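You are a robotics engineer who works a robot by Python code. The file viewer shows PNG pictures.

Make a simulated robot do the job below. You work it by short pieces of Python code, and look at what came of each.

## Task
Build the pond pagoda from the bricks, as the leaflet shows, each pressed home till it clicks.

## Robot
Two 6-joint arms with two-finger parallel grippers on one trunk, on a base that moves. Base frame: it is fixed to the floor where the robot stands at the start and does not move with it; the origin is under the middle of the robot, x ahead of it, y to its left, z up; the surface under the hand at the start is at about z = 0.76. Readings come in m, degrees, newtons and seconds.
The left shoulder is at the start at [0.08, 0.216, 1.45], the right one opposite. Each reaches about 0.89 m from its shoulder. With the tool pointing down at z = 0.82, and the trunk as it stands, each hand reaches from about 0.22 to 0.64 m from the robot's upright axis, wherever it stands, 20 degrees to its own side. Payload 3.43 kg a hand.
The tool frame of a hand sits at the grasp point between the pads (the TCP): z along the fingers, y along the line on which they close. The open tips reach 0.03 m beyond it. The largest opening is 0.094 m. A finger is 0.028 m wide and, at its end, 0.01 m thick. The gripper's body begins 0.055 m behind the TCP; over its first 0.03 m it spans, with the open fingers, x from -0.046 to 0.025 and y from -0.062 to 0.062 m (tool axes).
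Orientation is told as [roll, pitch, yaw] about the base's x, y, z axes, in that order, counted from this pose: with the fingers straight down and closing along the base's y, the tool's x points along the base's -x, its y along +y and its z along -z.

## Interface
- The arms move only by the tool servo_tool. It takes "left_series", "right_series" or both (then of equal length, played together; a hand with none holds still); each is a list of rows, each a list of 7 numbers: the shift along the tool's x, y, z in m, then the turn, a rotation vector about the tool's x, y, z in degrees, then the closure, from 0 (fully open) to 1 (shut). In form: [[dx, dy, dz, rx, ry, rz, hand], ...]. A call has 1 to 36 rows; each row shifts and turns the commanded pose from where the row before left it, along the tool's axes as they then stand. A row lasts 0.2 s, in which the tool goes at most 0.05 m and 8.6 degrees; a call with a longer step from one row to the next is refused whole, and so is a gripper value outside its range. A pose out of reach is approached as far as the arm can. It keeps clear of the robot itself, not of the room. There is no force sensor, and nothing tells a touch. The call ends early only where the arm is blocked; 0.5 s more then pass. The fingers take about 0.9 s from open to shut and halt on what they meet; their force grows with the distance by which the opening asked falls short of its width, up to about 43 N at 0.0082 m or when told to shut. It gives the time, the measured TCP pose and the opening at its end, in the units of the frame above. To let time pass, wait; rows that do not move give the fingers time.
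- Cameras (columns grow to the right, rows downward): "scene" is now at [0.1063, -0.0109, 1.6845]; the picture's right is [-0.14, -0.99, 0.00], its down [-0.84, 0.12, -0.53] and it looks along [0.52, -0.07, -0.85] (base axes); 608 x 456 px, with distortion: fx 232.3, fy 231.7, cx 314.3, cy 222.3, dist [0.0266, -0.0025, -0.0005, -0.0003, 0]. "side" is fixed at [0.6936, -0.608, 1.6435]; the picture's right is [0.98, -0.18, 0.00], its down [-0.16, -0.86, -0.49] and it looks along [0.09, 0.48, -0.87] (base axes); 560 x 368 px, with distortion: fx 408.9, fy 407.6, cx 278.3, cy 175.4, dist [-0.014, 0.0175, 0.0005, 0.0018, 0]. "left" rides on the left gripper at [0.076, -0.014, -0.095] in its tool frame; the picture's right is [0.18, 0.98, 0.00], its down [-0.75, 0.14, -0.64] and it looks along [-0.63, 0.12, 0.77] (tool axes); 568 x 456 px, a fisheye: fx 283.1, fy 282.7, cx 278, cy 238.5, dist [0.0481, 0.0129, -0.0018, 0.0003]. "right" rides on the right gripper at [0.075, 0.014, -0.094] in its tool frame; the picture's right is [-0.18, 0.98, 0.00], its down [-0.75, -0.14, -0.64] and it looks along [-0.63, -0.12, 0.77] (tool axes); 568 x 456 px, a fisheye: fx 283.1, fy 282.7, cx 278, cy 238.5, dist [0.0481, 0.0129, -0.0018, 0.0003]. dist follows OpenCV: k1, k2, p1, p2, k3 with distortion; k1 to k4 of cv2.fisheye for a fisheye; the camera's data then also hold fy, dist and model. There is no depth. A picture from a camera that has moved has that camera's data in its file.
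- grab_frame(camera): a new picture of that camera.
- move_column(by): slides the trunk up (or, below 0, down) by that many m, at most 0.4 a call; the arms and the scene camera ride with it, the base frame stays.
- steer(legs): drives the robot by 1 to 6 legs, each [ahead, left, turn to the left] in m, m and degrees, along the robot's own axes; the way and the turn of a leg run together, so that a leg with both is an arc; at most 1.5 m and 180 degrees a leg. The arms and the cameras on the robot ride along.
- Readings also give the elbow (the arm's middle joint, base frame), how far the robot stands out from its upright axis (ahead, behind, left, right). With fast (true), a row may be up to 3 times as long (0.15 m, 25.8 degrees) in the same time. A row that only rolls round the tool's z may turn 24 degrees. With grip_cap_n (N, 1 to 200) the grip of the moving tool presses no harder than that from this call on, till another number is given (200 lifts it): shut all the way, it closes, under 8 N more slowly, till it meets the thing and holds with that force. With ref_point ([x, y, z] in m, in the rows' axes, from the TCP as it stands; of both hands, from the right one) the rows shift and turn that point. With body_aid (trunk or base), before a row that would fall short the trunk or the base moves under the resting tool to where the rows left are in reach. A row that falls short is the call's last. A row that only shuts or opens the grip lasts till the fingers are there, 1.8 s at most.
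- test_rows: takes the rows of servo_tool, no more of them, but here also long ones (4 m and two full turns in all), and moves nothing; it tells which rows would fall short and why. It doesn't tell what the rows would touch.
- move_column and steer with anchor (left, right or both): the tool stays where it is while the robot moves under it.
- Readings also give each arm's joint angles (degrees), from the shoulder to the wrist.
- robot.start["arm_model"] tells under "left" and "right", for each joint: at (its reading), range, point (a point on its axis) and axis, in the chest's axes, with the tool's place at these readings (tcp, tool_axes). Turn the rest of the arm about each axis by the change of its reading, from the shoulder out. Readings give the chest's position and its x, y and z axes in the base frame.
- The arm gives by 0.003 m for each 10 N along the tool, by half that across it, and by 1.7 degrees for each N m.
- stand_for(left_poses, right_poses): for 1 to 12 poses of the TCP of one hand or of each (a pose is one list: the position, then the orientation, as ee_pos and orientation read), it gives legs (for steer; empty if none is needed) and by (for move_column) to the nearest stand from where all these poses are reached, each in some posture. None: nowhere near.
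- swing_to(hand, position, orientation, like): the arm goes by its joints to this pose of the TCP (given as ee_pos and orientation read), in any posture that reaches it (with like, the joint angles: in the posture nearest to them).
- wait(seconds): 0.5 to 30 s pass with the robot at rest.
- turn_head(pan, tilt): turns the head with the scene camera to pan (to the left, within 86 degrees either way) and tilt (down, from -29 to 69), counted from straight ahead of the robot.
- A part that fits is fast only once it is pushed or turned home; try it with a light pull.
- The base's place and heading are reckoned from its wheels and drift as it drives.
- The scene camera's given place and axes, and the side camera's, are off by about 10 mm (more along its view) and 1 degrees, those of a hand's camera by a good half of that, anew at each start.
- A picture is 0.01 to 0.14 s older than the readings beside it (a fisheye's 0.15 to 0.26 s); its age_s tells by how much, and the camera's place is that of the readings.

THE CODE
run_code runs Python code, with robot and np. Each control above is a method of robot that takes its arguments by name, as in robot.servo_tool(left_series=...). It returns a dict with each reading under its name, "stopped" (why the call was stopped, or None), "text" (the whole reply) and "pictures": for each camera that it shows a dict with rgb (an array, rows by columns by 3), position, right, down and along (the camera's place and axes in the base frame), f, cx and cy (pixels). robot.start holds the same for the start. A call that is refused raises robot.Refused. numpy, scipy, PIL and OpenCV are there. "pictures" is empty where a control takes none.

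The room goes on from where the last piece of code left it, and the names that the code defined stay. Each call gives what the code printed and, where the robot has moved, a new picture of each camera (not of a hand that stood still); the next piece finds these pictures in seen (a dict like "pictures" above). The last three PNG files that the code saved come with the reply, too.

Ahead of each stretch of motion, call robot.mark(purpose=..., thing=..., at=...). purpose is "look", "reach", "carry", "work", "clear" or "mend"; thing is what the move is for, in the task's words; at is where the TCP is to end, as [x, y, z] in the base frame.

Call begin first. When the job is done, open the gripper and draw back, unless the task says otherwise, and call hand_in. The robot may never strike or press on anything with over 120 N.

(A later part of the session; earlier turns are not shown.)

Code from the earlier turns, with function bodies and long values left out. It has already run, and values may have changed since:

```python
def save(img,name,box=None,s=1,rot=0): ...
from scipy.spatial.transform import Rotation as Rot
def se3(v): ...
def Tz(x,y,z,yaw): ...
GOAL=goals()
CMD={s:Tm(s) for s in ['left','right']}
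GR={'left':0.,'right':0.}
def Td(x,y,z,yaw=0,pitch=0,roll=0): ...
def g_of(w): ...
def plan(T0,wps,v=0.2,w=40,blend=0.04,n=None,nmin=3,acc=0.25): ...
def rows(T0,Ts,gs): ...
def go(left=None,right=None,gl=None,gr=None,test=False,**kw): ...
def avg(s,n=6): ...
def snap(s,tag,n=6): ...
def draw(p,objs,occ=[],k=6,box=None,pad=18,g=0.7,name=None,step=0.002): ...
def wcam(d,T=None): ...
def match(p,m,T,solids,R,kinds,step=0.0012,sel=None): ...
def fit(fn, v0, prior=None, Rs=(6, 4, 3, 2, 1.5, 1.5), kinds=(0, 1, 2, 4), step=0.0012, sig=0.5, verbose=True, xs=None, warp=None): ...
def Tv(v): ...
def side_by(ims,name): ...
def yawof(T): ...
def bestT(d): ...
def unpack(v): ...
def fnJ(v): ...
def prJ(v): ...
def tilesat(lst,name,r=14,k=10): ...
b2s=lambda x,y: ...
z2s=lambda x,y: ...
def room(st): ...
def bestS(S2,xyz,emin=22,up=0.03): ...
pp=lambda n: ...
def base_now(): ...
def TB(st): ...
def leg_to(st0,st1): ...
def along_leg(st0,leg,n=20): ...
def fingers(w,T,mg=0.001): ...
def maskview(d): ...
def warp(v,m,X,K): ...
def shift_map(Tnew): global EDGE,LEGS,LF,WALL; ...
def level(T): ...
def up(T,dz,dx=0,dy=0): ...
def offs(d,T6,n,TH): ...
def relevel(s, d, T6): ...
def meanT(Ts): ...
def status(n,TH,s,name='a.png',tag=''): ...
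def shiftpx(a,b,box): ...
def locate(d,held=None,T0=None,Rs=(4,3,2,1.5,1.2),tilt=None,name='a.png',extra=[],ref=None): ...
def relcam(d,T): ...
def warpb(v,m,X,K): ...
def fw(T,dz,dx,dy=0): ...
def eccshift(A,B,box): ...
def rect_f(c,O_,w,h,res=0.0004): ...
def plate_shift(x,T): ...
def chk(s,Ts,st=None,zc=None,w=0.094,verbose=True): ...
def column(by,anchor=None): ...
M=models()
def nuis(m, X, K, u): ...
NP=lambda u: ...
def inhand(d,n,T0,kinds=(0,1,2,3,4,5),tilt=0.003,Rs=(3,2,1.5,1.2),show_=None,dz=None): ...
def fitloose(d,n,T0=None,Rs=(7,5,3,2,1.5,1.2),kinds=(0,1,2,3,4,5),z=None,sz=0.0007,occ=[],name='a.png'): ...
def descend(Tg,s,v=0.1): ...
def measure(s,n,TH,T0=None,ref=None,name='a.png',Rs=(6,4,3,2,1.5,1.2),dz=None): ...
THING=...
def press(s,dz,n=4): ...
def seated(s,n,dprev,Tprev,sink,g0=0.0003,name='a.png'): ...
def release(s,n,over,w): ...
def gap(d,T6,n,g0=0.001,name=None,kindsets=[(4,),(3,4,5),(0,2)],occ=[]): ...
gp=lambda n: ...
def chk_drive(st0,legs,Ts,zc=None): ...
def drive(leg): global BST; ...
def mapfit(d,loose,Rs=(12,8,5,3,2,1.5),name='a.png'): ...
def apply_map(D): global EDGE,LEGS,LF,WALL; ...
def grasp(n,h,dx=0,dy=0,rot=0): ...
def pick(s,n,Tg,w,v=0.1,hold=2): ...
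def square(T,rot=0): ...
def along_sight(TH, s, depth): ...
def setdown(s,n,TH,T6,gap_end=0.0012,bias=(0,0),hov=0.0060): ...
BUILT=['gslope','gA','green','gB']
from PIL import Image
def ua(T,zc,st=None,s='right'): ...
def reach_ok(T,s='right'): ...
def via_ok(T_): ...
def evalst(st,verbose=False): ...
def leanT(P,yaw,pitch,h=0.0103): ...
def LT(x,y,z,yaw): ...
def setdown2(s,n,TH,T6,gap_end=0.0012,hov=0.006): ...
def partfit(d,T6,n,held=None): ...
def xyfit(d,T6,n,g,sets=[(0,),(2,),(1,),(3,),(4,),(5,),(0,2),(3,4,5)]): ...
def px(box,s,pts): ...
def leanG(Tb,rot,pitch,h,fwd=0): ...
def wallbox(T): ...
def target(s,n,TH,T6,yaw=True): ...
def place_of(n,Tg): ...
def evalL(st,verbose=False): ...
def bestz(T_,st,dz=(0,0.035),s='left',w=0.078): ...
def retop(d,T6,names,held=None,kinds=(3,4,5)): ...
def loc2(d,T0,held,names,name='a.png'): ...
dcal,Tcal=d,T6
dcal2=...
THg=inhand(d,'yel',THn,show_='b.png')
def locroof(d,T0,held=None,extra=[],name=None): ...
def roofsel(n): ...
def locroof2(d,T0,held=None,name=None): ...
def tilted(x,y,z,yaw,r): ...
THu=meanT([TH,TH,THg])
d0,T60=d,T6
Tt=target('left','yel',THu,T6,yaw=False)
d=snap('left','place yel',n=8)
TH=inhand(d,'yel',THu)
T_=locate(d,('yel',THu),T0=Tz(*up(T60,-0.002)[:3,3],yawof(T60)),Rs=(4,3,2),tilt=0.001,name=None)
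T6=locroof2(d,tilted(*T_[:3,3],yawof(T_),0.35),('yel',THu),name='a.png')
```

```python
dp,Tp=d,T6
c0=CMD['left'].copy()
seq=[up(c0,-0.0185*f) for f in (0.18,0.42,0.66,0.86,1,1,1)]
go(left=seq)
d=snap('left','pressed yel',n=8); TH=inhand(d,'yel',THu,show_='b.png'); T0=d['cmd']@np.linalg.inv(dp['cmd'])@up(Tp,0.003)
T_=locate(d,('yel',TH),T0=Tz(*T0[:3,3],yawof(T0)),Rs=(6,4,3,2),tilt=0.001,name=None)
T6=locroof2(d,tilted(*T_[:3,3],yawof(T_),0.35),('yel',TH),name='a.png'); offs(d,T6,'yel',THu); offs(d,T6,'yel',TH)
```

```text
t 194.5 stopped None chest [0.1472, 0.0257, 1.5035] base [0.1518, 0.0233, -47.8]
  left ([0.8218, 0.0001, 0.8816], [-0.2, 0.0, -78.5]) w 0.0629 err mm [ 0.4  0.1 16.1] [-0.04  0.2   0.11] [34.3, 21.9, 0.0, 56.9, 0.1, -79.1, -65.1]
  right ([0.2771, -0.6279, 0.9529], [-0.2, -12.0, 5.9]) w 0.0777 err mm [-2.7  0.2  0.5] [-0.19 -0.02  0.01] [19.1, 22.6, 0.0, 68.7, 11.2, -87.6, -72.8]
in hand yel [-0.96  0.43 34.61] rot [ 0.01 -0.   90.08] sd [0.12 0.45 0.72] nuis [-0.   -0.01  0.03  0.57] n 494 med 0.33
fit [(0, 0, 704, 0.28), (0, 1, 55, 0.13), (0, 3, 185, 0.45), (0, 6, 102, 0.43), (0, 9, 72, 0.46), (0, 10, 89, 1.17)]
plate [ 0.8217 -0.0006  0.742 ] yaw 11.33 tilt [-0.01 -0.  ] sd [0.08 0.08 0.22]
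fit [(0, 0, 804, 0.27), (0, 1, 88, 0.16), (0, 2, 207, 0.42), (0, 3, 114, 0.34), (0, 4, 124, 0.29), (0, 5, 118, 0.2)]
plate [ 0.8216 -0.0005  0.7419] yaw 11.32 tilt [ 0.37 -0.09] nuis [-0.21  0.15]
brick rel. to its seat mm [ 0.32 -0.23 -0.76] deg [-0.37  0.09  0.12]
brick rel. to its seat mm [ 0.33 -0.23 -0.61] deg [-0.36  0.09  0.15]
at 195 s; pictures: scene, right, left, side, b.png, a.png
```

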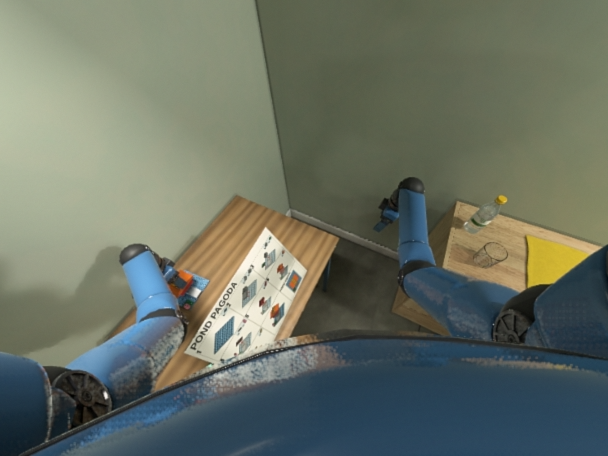

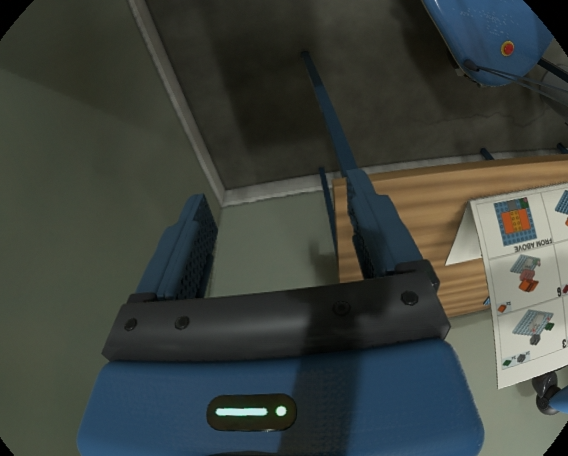

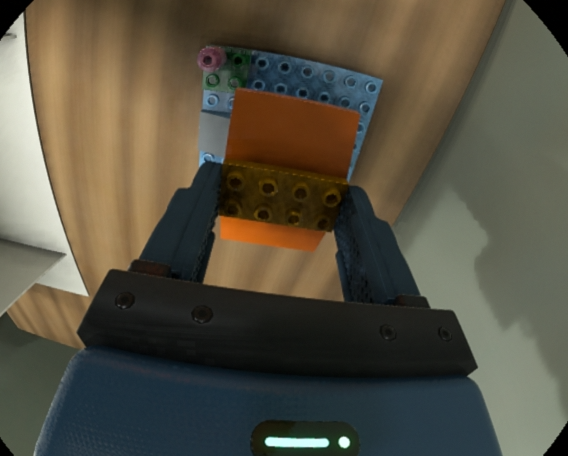

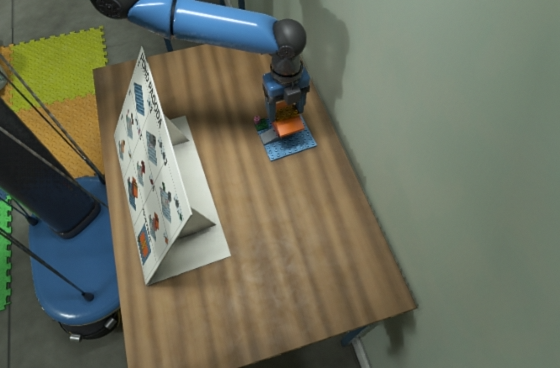

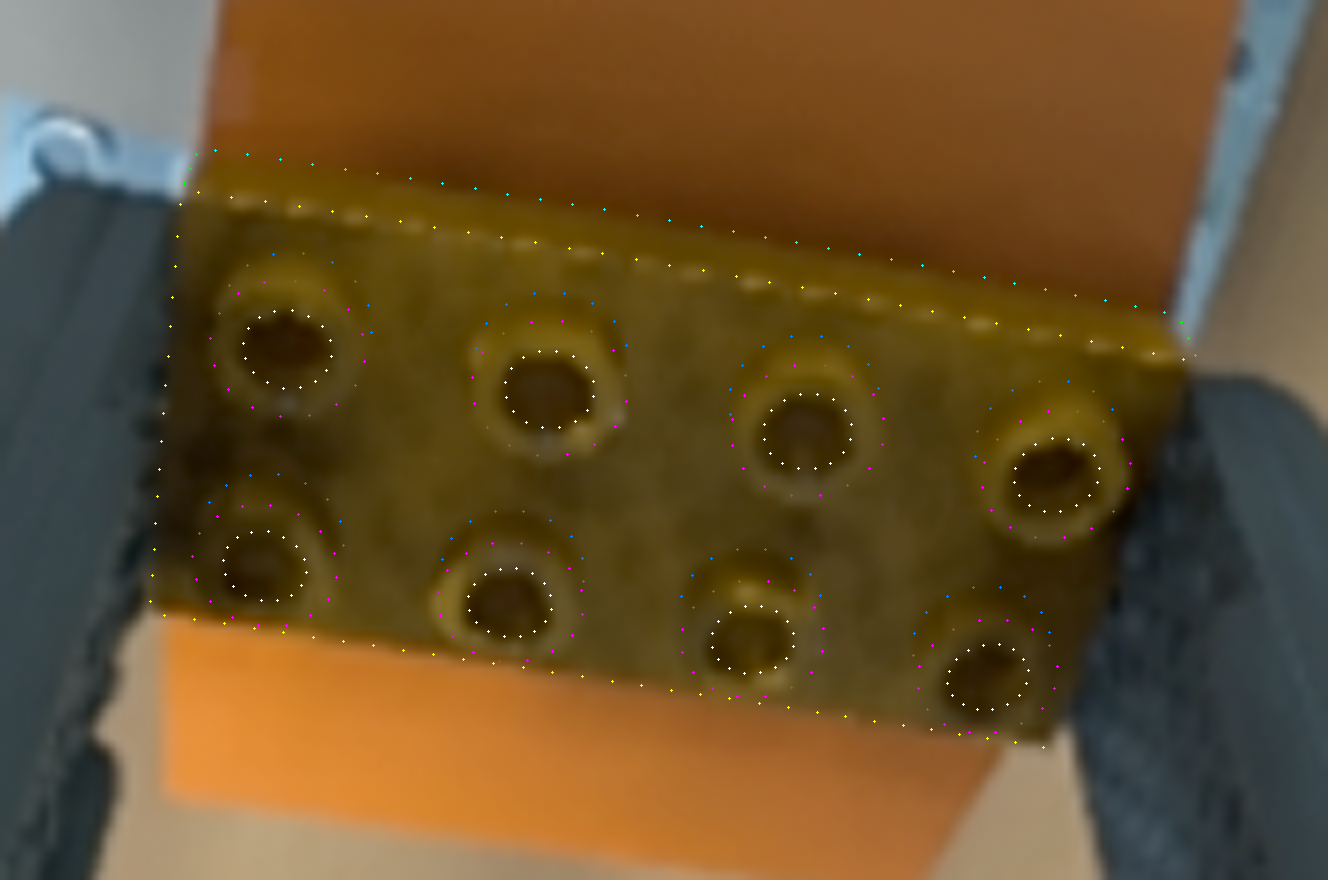

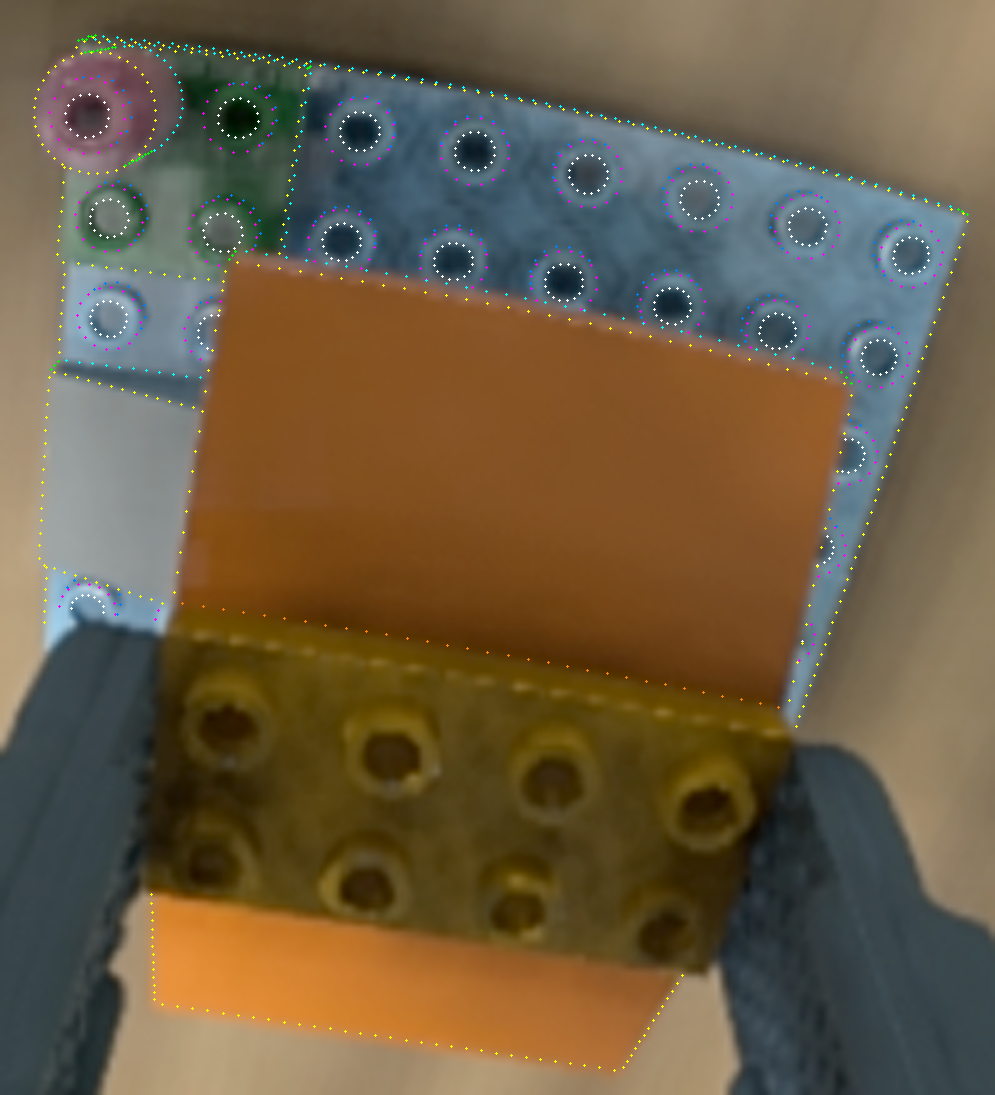

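```python
BUILT.append('yel')
over=0.7581-0.7419; c0=CMD['left'].copy(); cu=up(c0,over); g0=GR['left']
Te=Td(0.785,0.165,0.95,-78.6)
pth=plan(cu,[up(cu,0.035,0,0.002),Td(0.805,0.08,0.942,-78.6),Te],v=0.2,blend=0.03)
o=chk('left',pth,w=0.09)
t=robot.test_rows(left_series=rows(CMD['left'],[cu]+pth,GR['left']))['text']; print(t)
if 'every row' in t and o[:,:3].min()>0.02:
    robot.mark(purpose='clear',thing=THING['yel'],at=Te[:3,3].round(4).tolist())
    go(left=[up(c0,over*0.35),up(c0,over*0.7),up(c0,over*0.93),cu,cu],gl=[g0]*4+[g_of(0.080)])
    go(left=pth+[Te])
    d=snap('left','final',n=12)
    T6=locate(d,T0=tilted(0.822,-0.0006,0.758,11.35,0.3),Rs=(6,4,3,2,1.5,1.2),tilt=0.004)
    save(d['p']['rgb'],'b.png',(210,150,370,310),7)
```

```text
left clear mm arm 63 hand 187 wall 66 | elbow 61.4..86.1 wristpitch max 97 yaw 34..55
every row is in reach
t 196.0 stopped None chest [0.1539, 0.0242, 1.5025] base [0.1519, 0.0233, -47.8]
  left ([0.8222, 0.0003, 0.8816], [-0.2, 0.0, -78.5]) w 0.0798 err mm [ 0.8  0.3 -0.1] [-0.04  0.2   0.11] [34.3, 20.6, 0.0, 59.6, 0.1, -80.3, -65.1]
  right ([0.2796, -0.6287, 0.9529], [-0.0, -11.8, 5.9]) w 0.0777 err mm [-0.2 -0.6  0.5] [-0.02  0.2   0.05] [19.1, 22.6, 0.0, 68.9, 11.2, -87.8, -72.8]
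t 197.9 stopped None chest [0.1539, 0.0244, 1.5025] base [0.1519, 0.0233, -47.8]
  left ([0.7854, 0.1645, 0.9505], [-0.2, -0.2, -78.6]) w 0.0798 err mm [ 0.4 -0.5  0.5] [-0.24  0.16 -0.  ] [55.3, 10.7, 0.0, 86.0, 0.2, -96.9, -86.1]
  right ([0.2796, -0.6286, 0.9528], [-0.1, -11.8, 5.9]) w 0.0777 err mm [-0.2 -0.5  0.4] [-0.12  0.19  0.03] [19.1, 22.6, 0.0, 68.9, 11.2, -87.8, -72.8]
fit [(0, 0, 1391, 0.28), (0, 1, 84, 0.32), (0, 2, 37, 0.48), (0, 3, 150, 0.34), (0, 4, 4, 0.44), (0, 5, 8, 0.28), (0, 6, 95, 0.31), (0, 7, 2, 0.47), (0, 10, 90, 0.24), (0, 11, 48, 0.25)]
plate [0.8198 0.0044 0.7556] yaw 11.28 tilt [ 0.35 -0.05] sd [0.13 0.39 0.47]
at 198 s; pictures: scene, right, left, side, a.png, b.png
```

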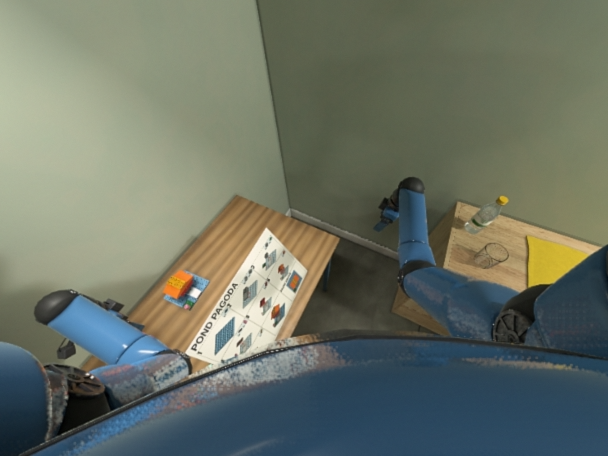

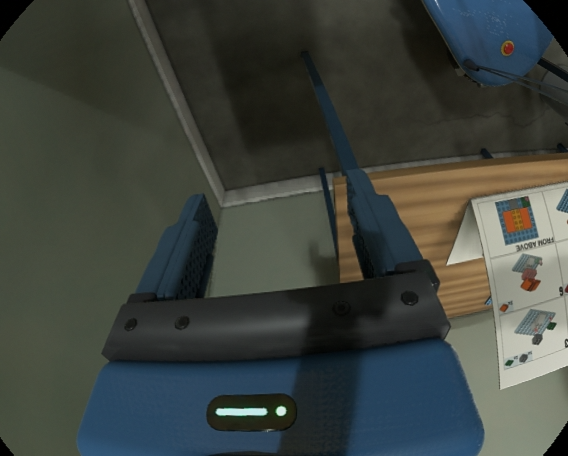

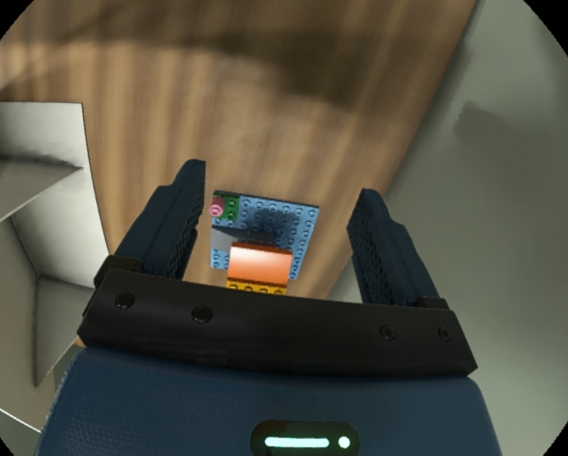

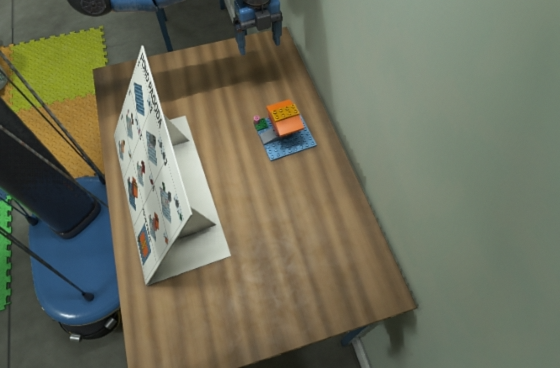

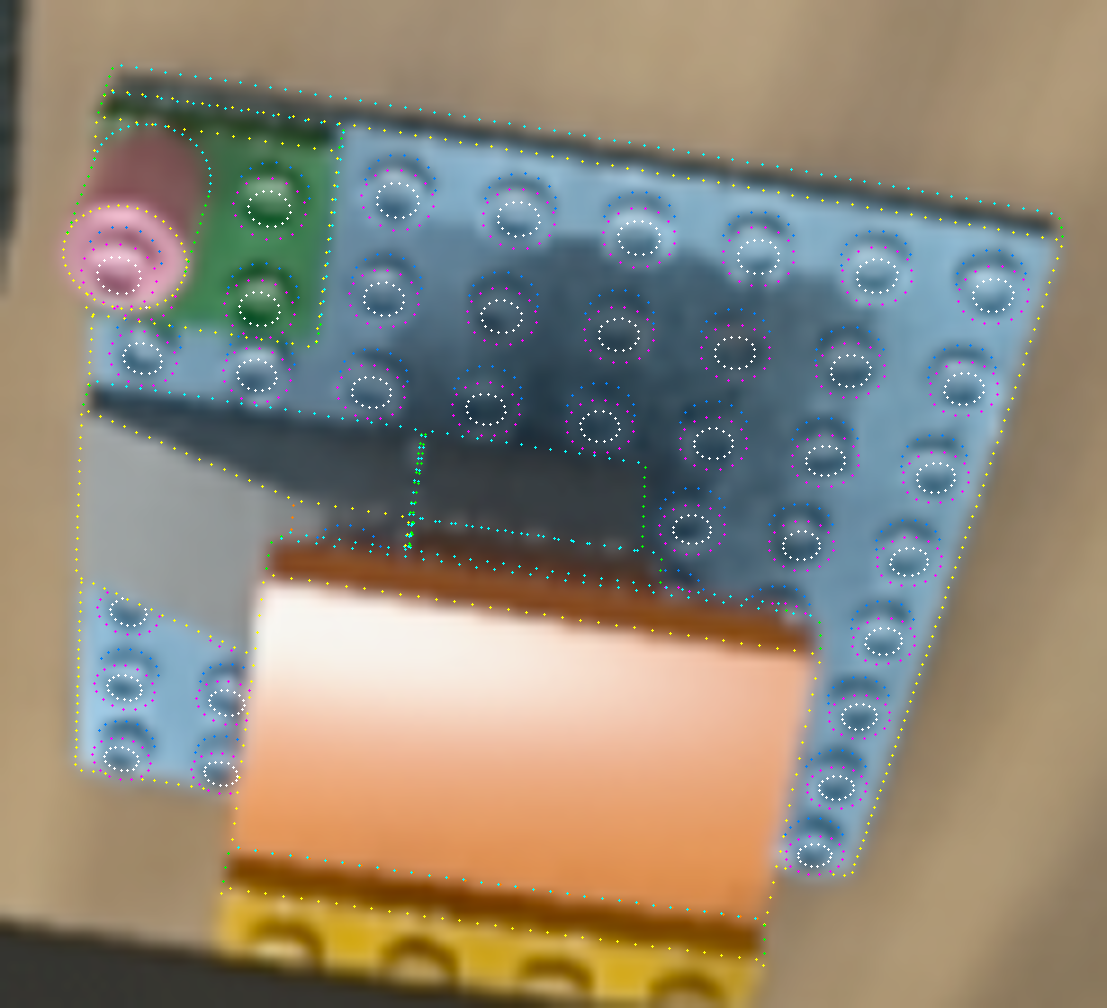

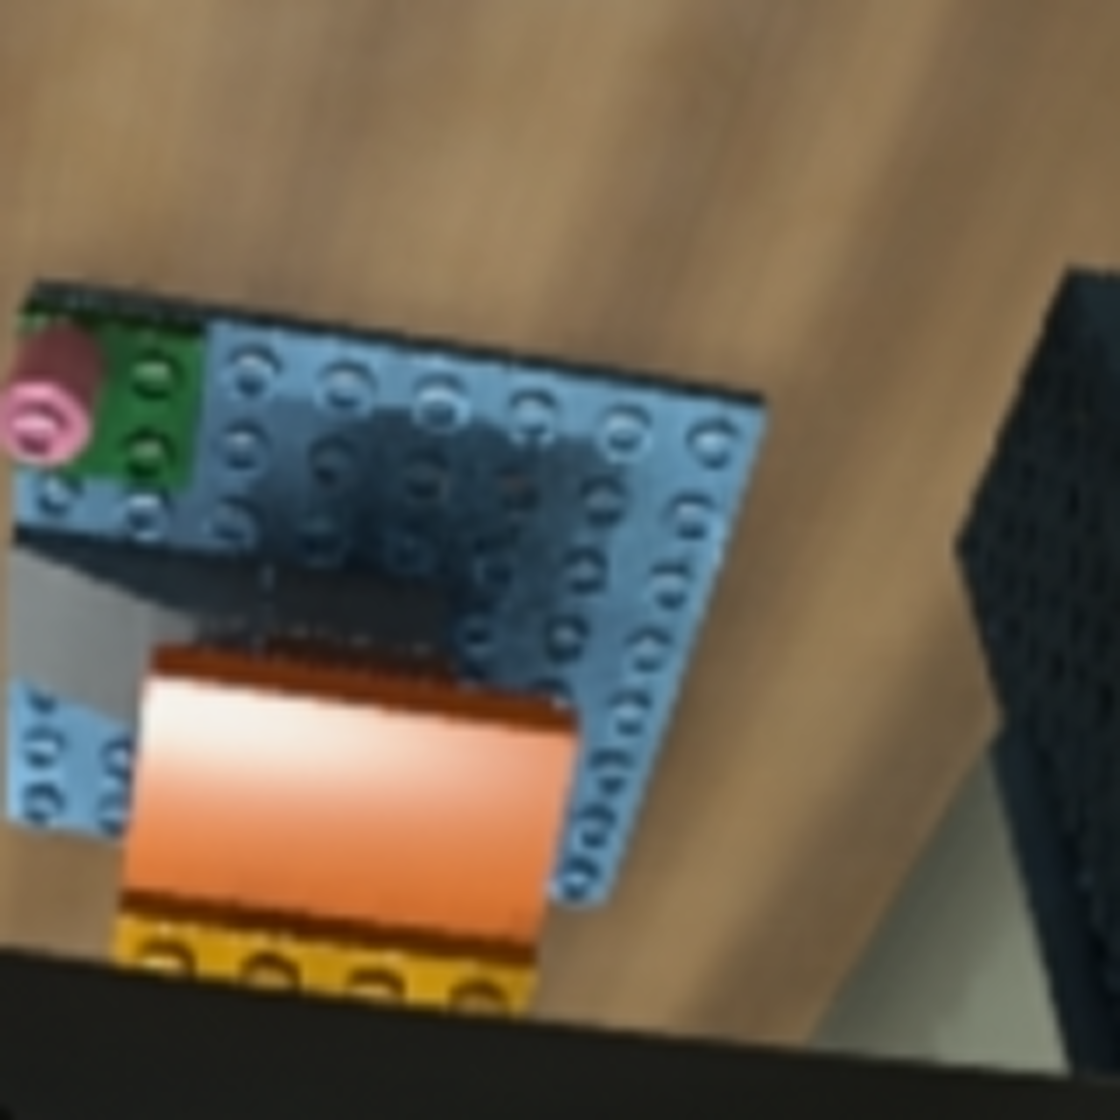

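```python
for n_ in ('pink','green','gslope','orA','yel'):
    gap(d,T6,n_,0.0,occ=[(M[b],T6@GOAL[b]) for b in BUILT if b!=n_],kindsets=[(0,),(3,4,5),(0,3,4)])
ps=avg('side',8); pr_=avg('right',8)
s0=robot.start['pictures']['side']['rgb']
Image.fromarray(np.vstack([s0,ps['rgb']])).resize((1120,1472)).save('a.png')
A=Image.fromarray(pr_['rgb'][195:275,480:560]).rotate(180).resize((720,720),Image.BICUBIC)
B=Image.fromarray(ps['rgb'][90:170,245:325]).resize((720,720),Image.BICUBIC)
Image.fromarray(np.hstack([np.array(A),np.array(B)])).save('b.png')
pn=avg('scene',8); save(pn['rgb'],'c.png',(150,220,320,370),7)
```

```text
pink gap mm ['(0,) 0.27 (0.28, n 40)', '(3, 4, 5) 0.67 (0.19, n 35)', '(0, 3, 4) 0.46 (0.26, n 66)']
green gap mm ['(0,) -1.06 (0.22, n 84)', '(3, 4, 5) -2.10 (0.57, n 87)', '(0, 3, 4) -1.42 (0.47, n 151)']
gslope gap mm ['(0,) -0.46 (0.22, n 93)', '(3, 4, 5) hidden', '(0, 3, 4) -0.45 (0.22, n 94)']
orA gap mm ['(0,) 0.16 (0.20, n 109)', '(3, 4, 5) hidden', '(0, 3, 4) 0.16 (0.20, n 109)']
yel gap mm ['(0,) -0.11 (0.21, n 65)', '(3, 4, 5) 0.31 (0.09, n 47)', '(0, 3, 4) -0.07 (0.23, n 83)']
at 198 s; pictures: a.png, b.png, c.png
```

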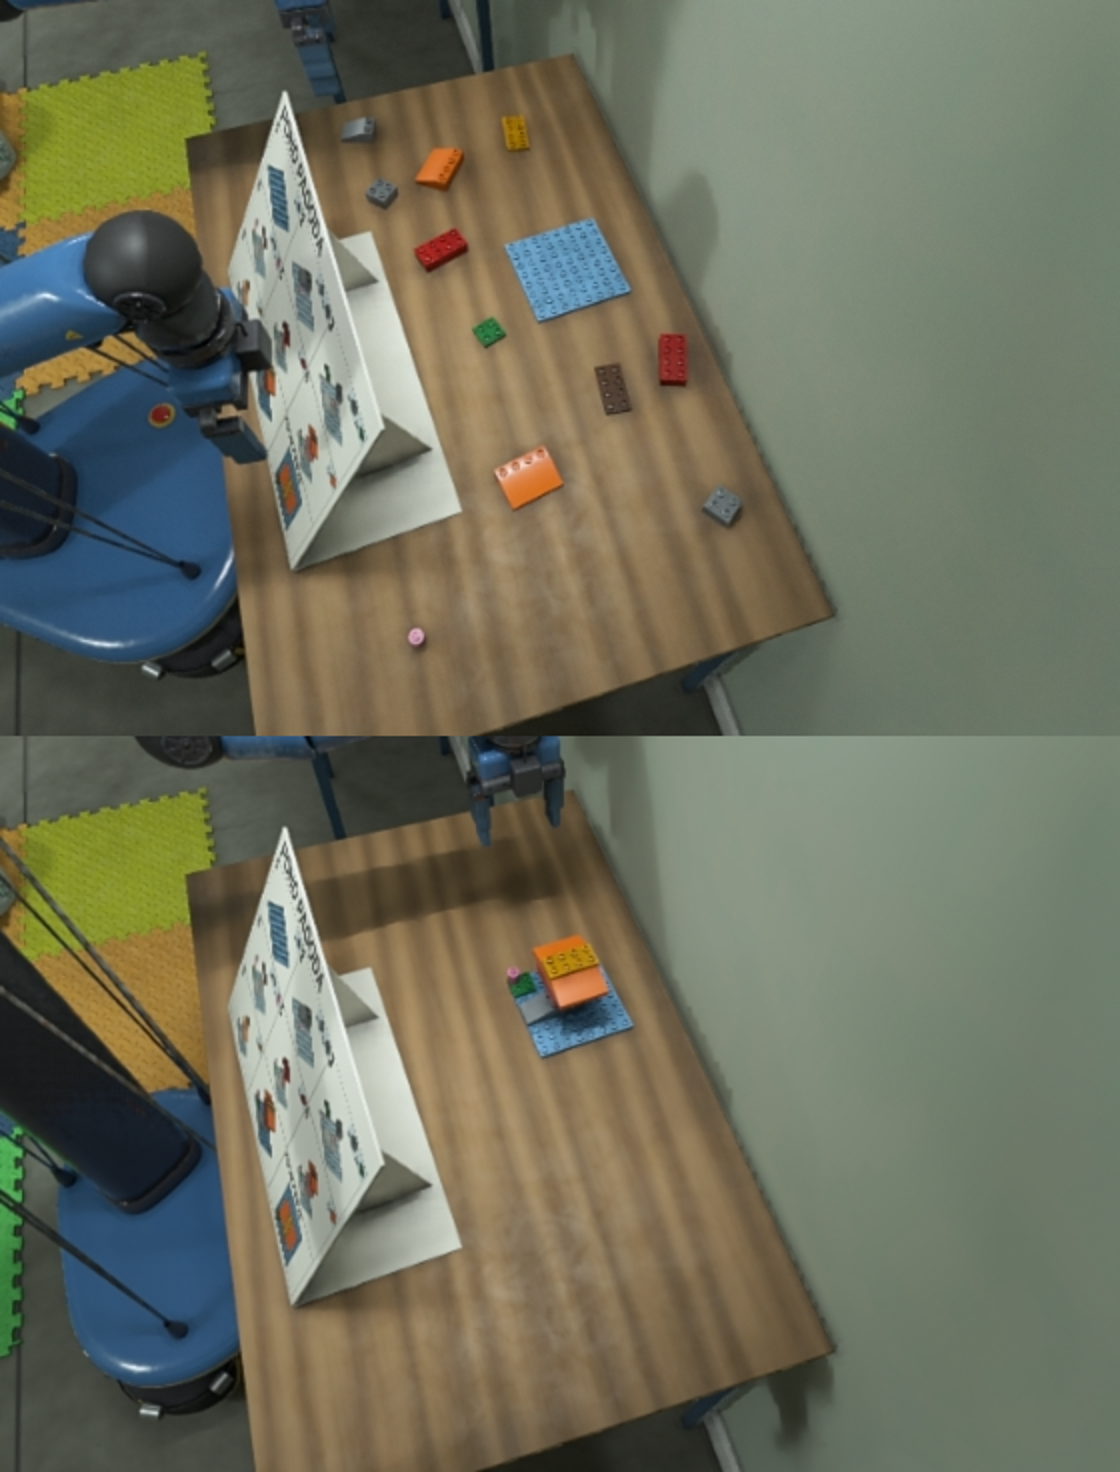

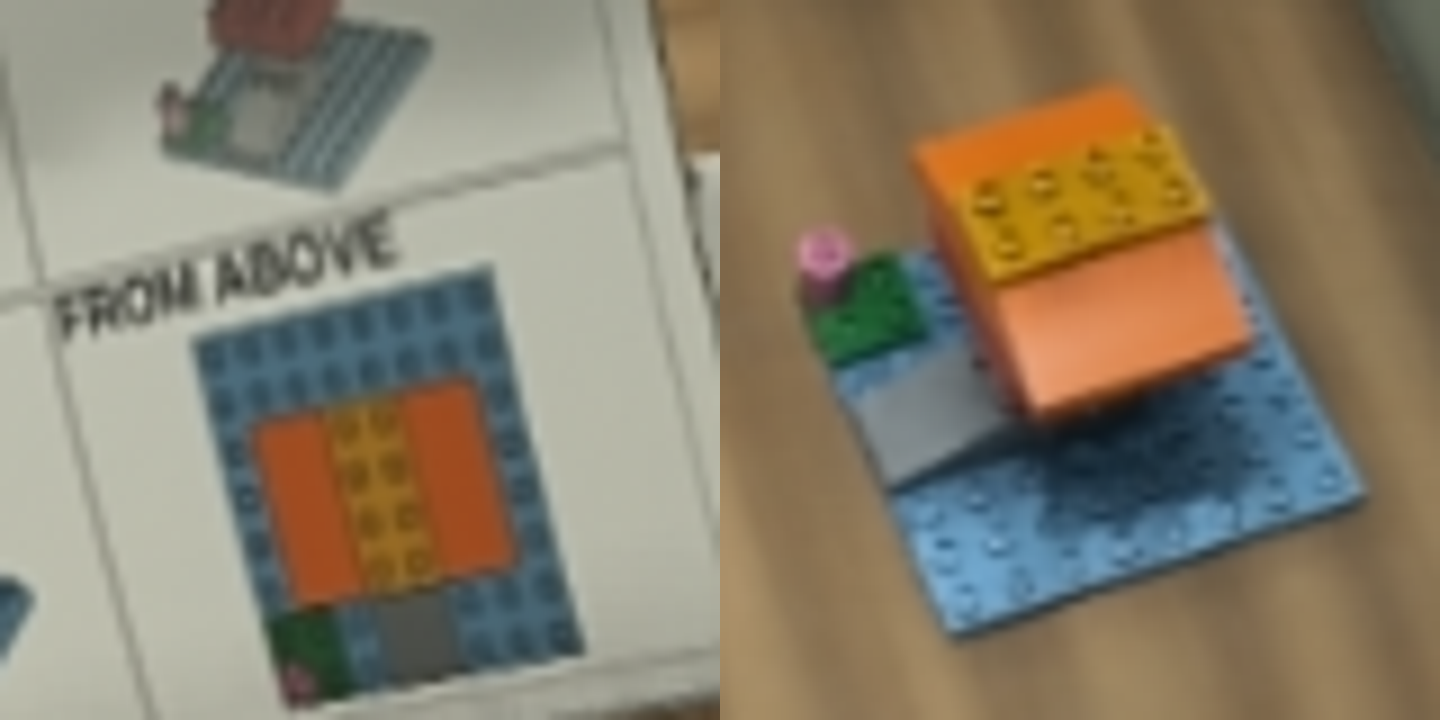

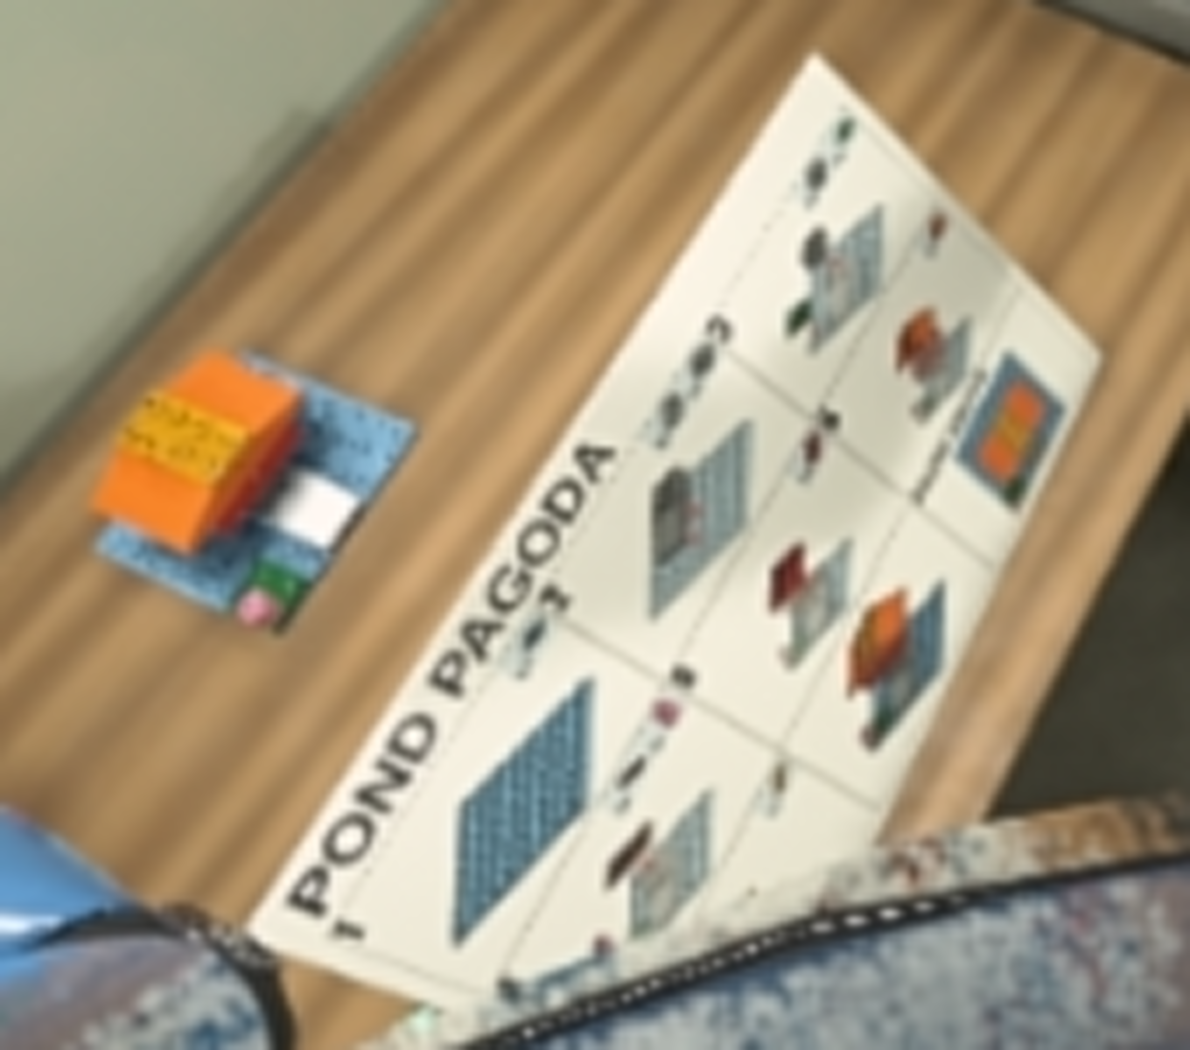

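Request:
hand_in()

```text
Handed in.
```

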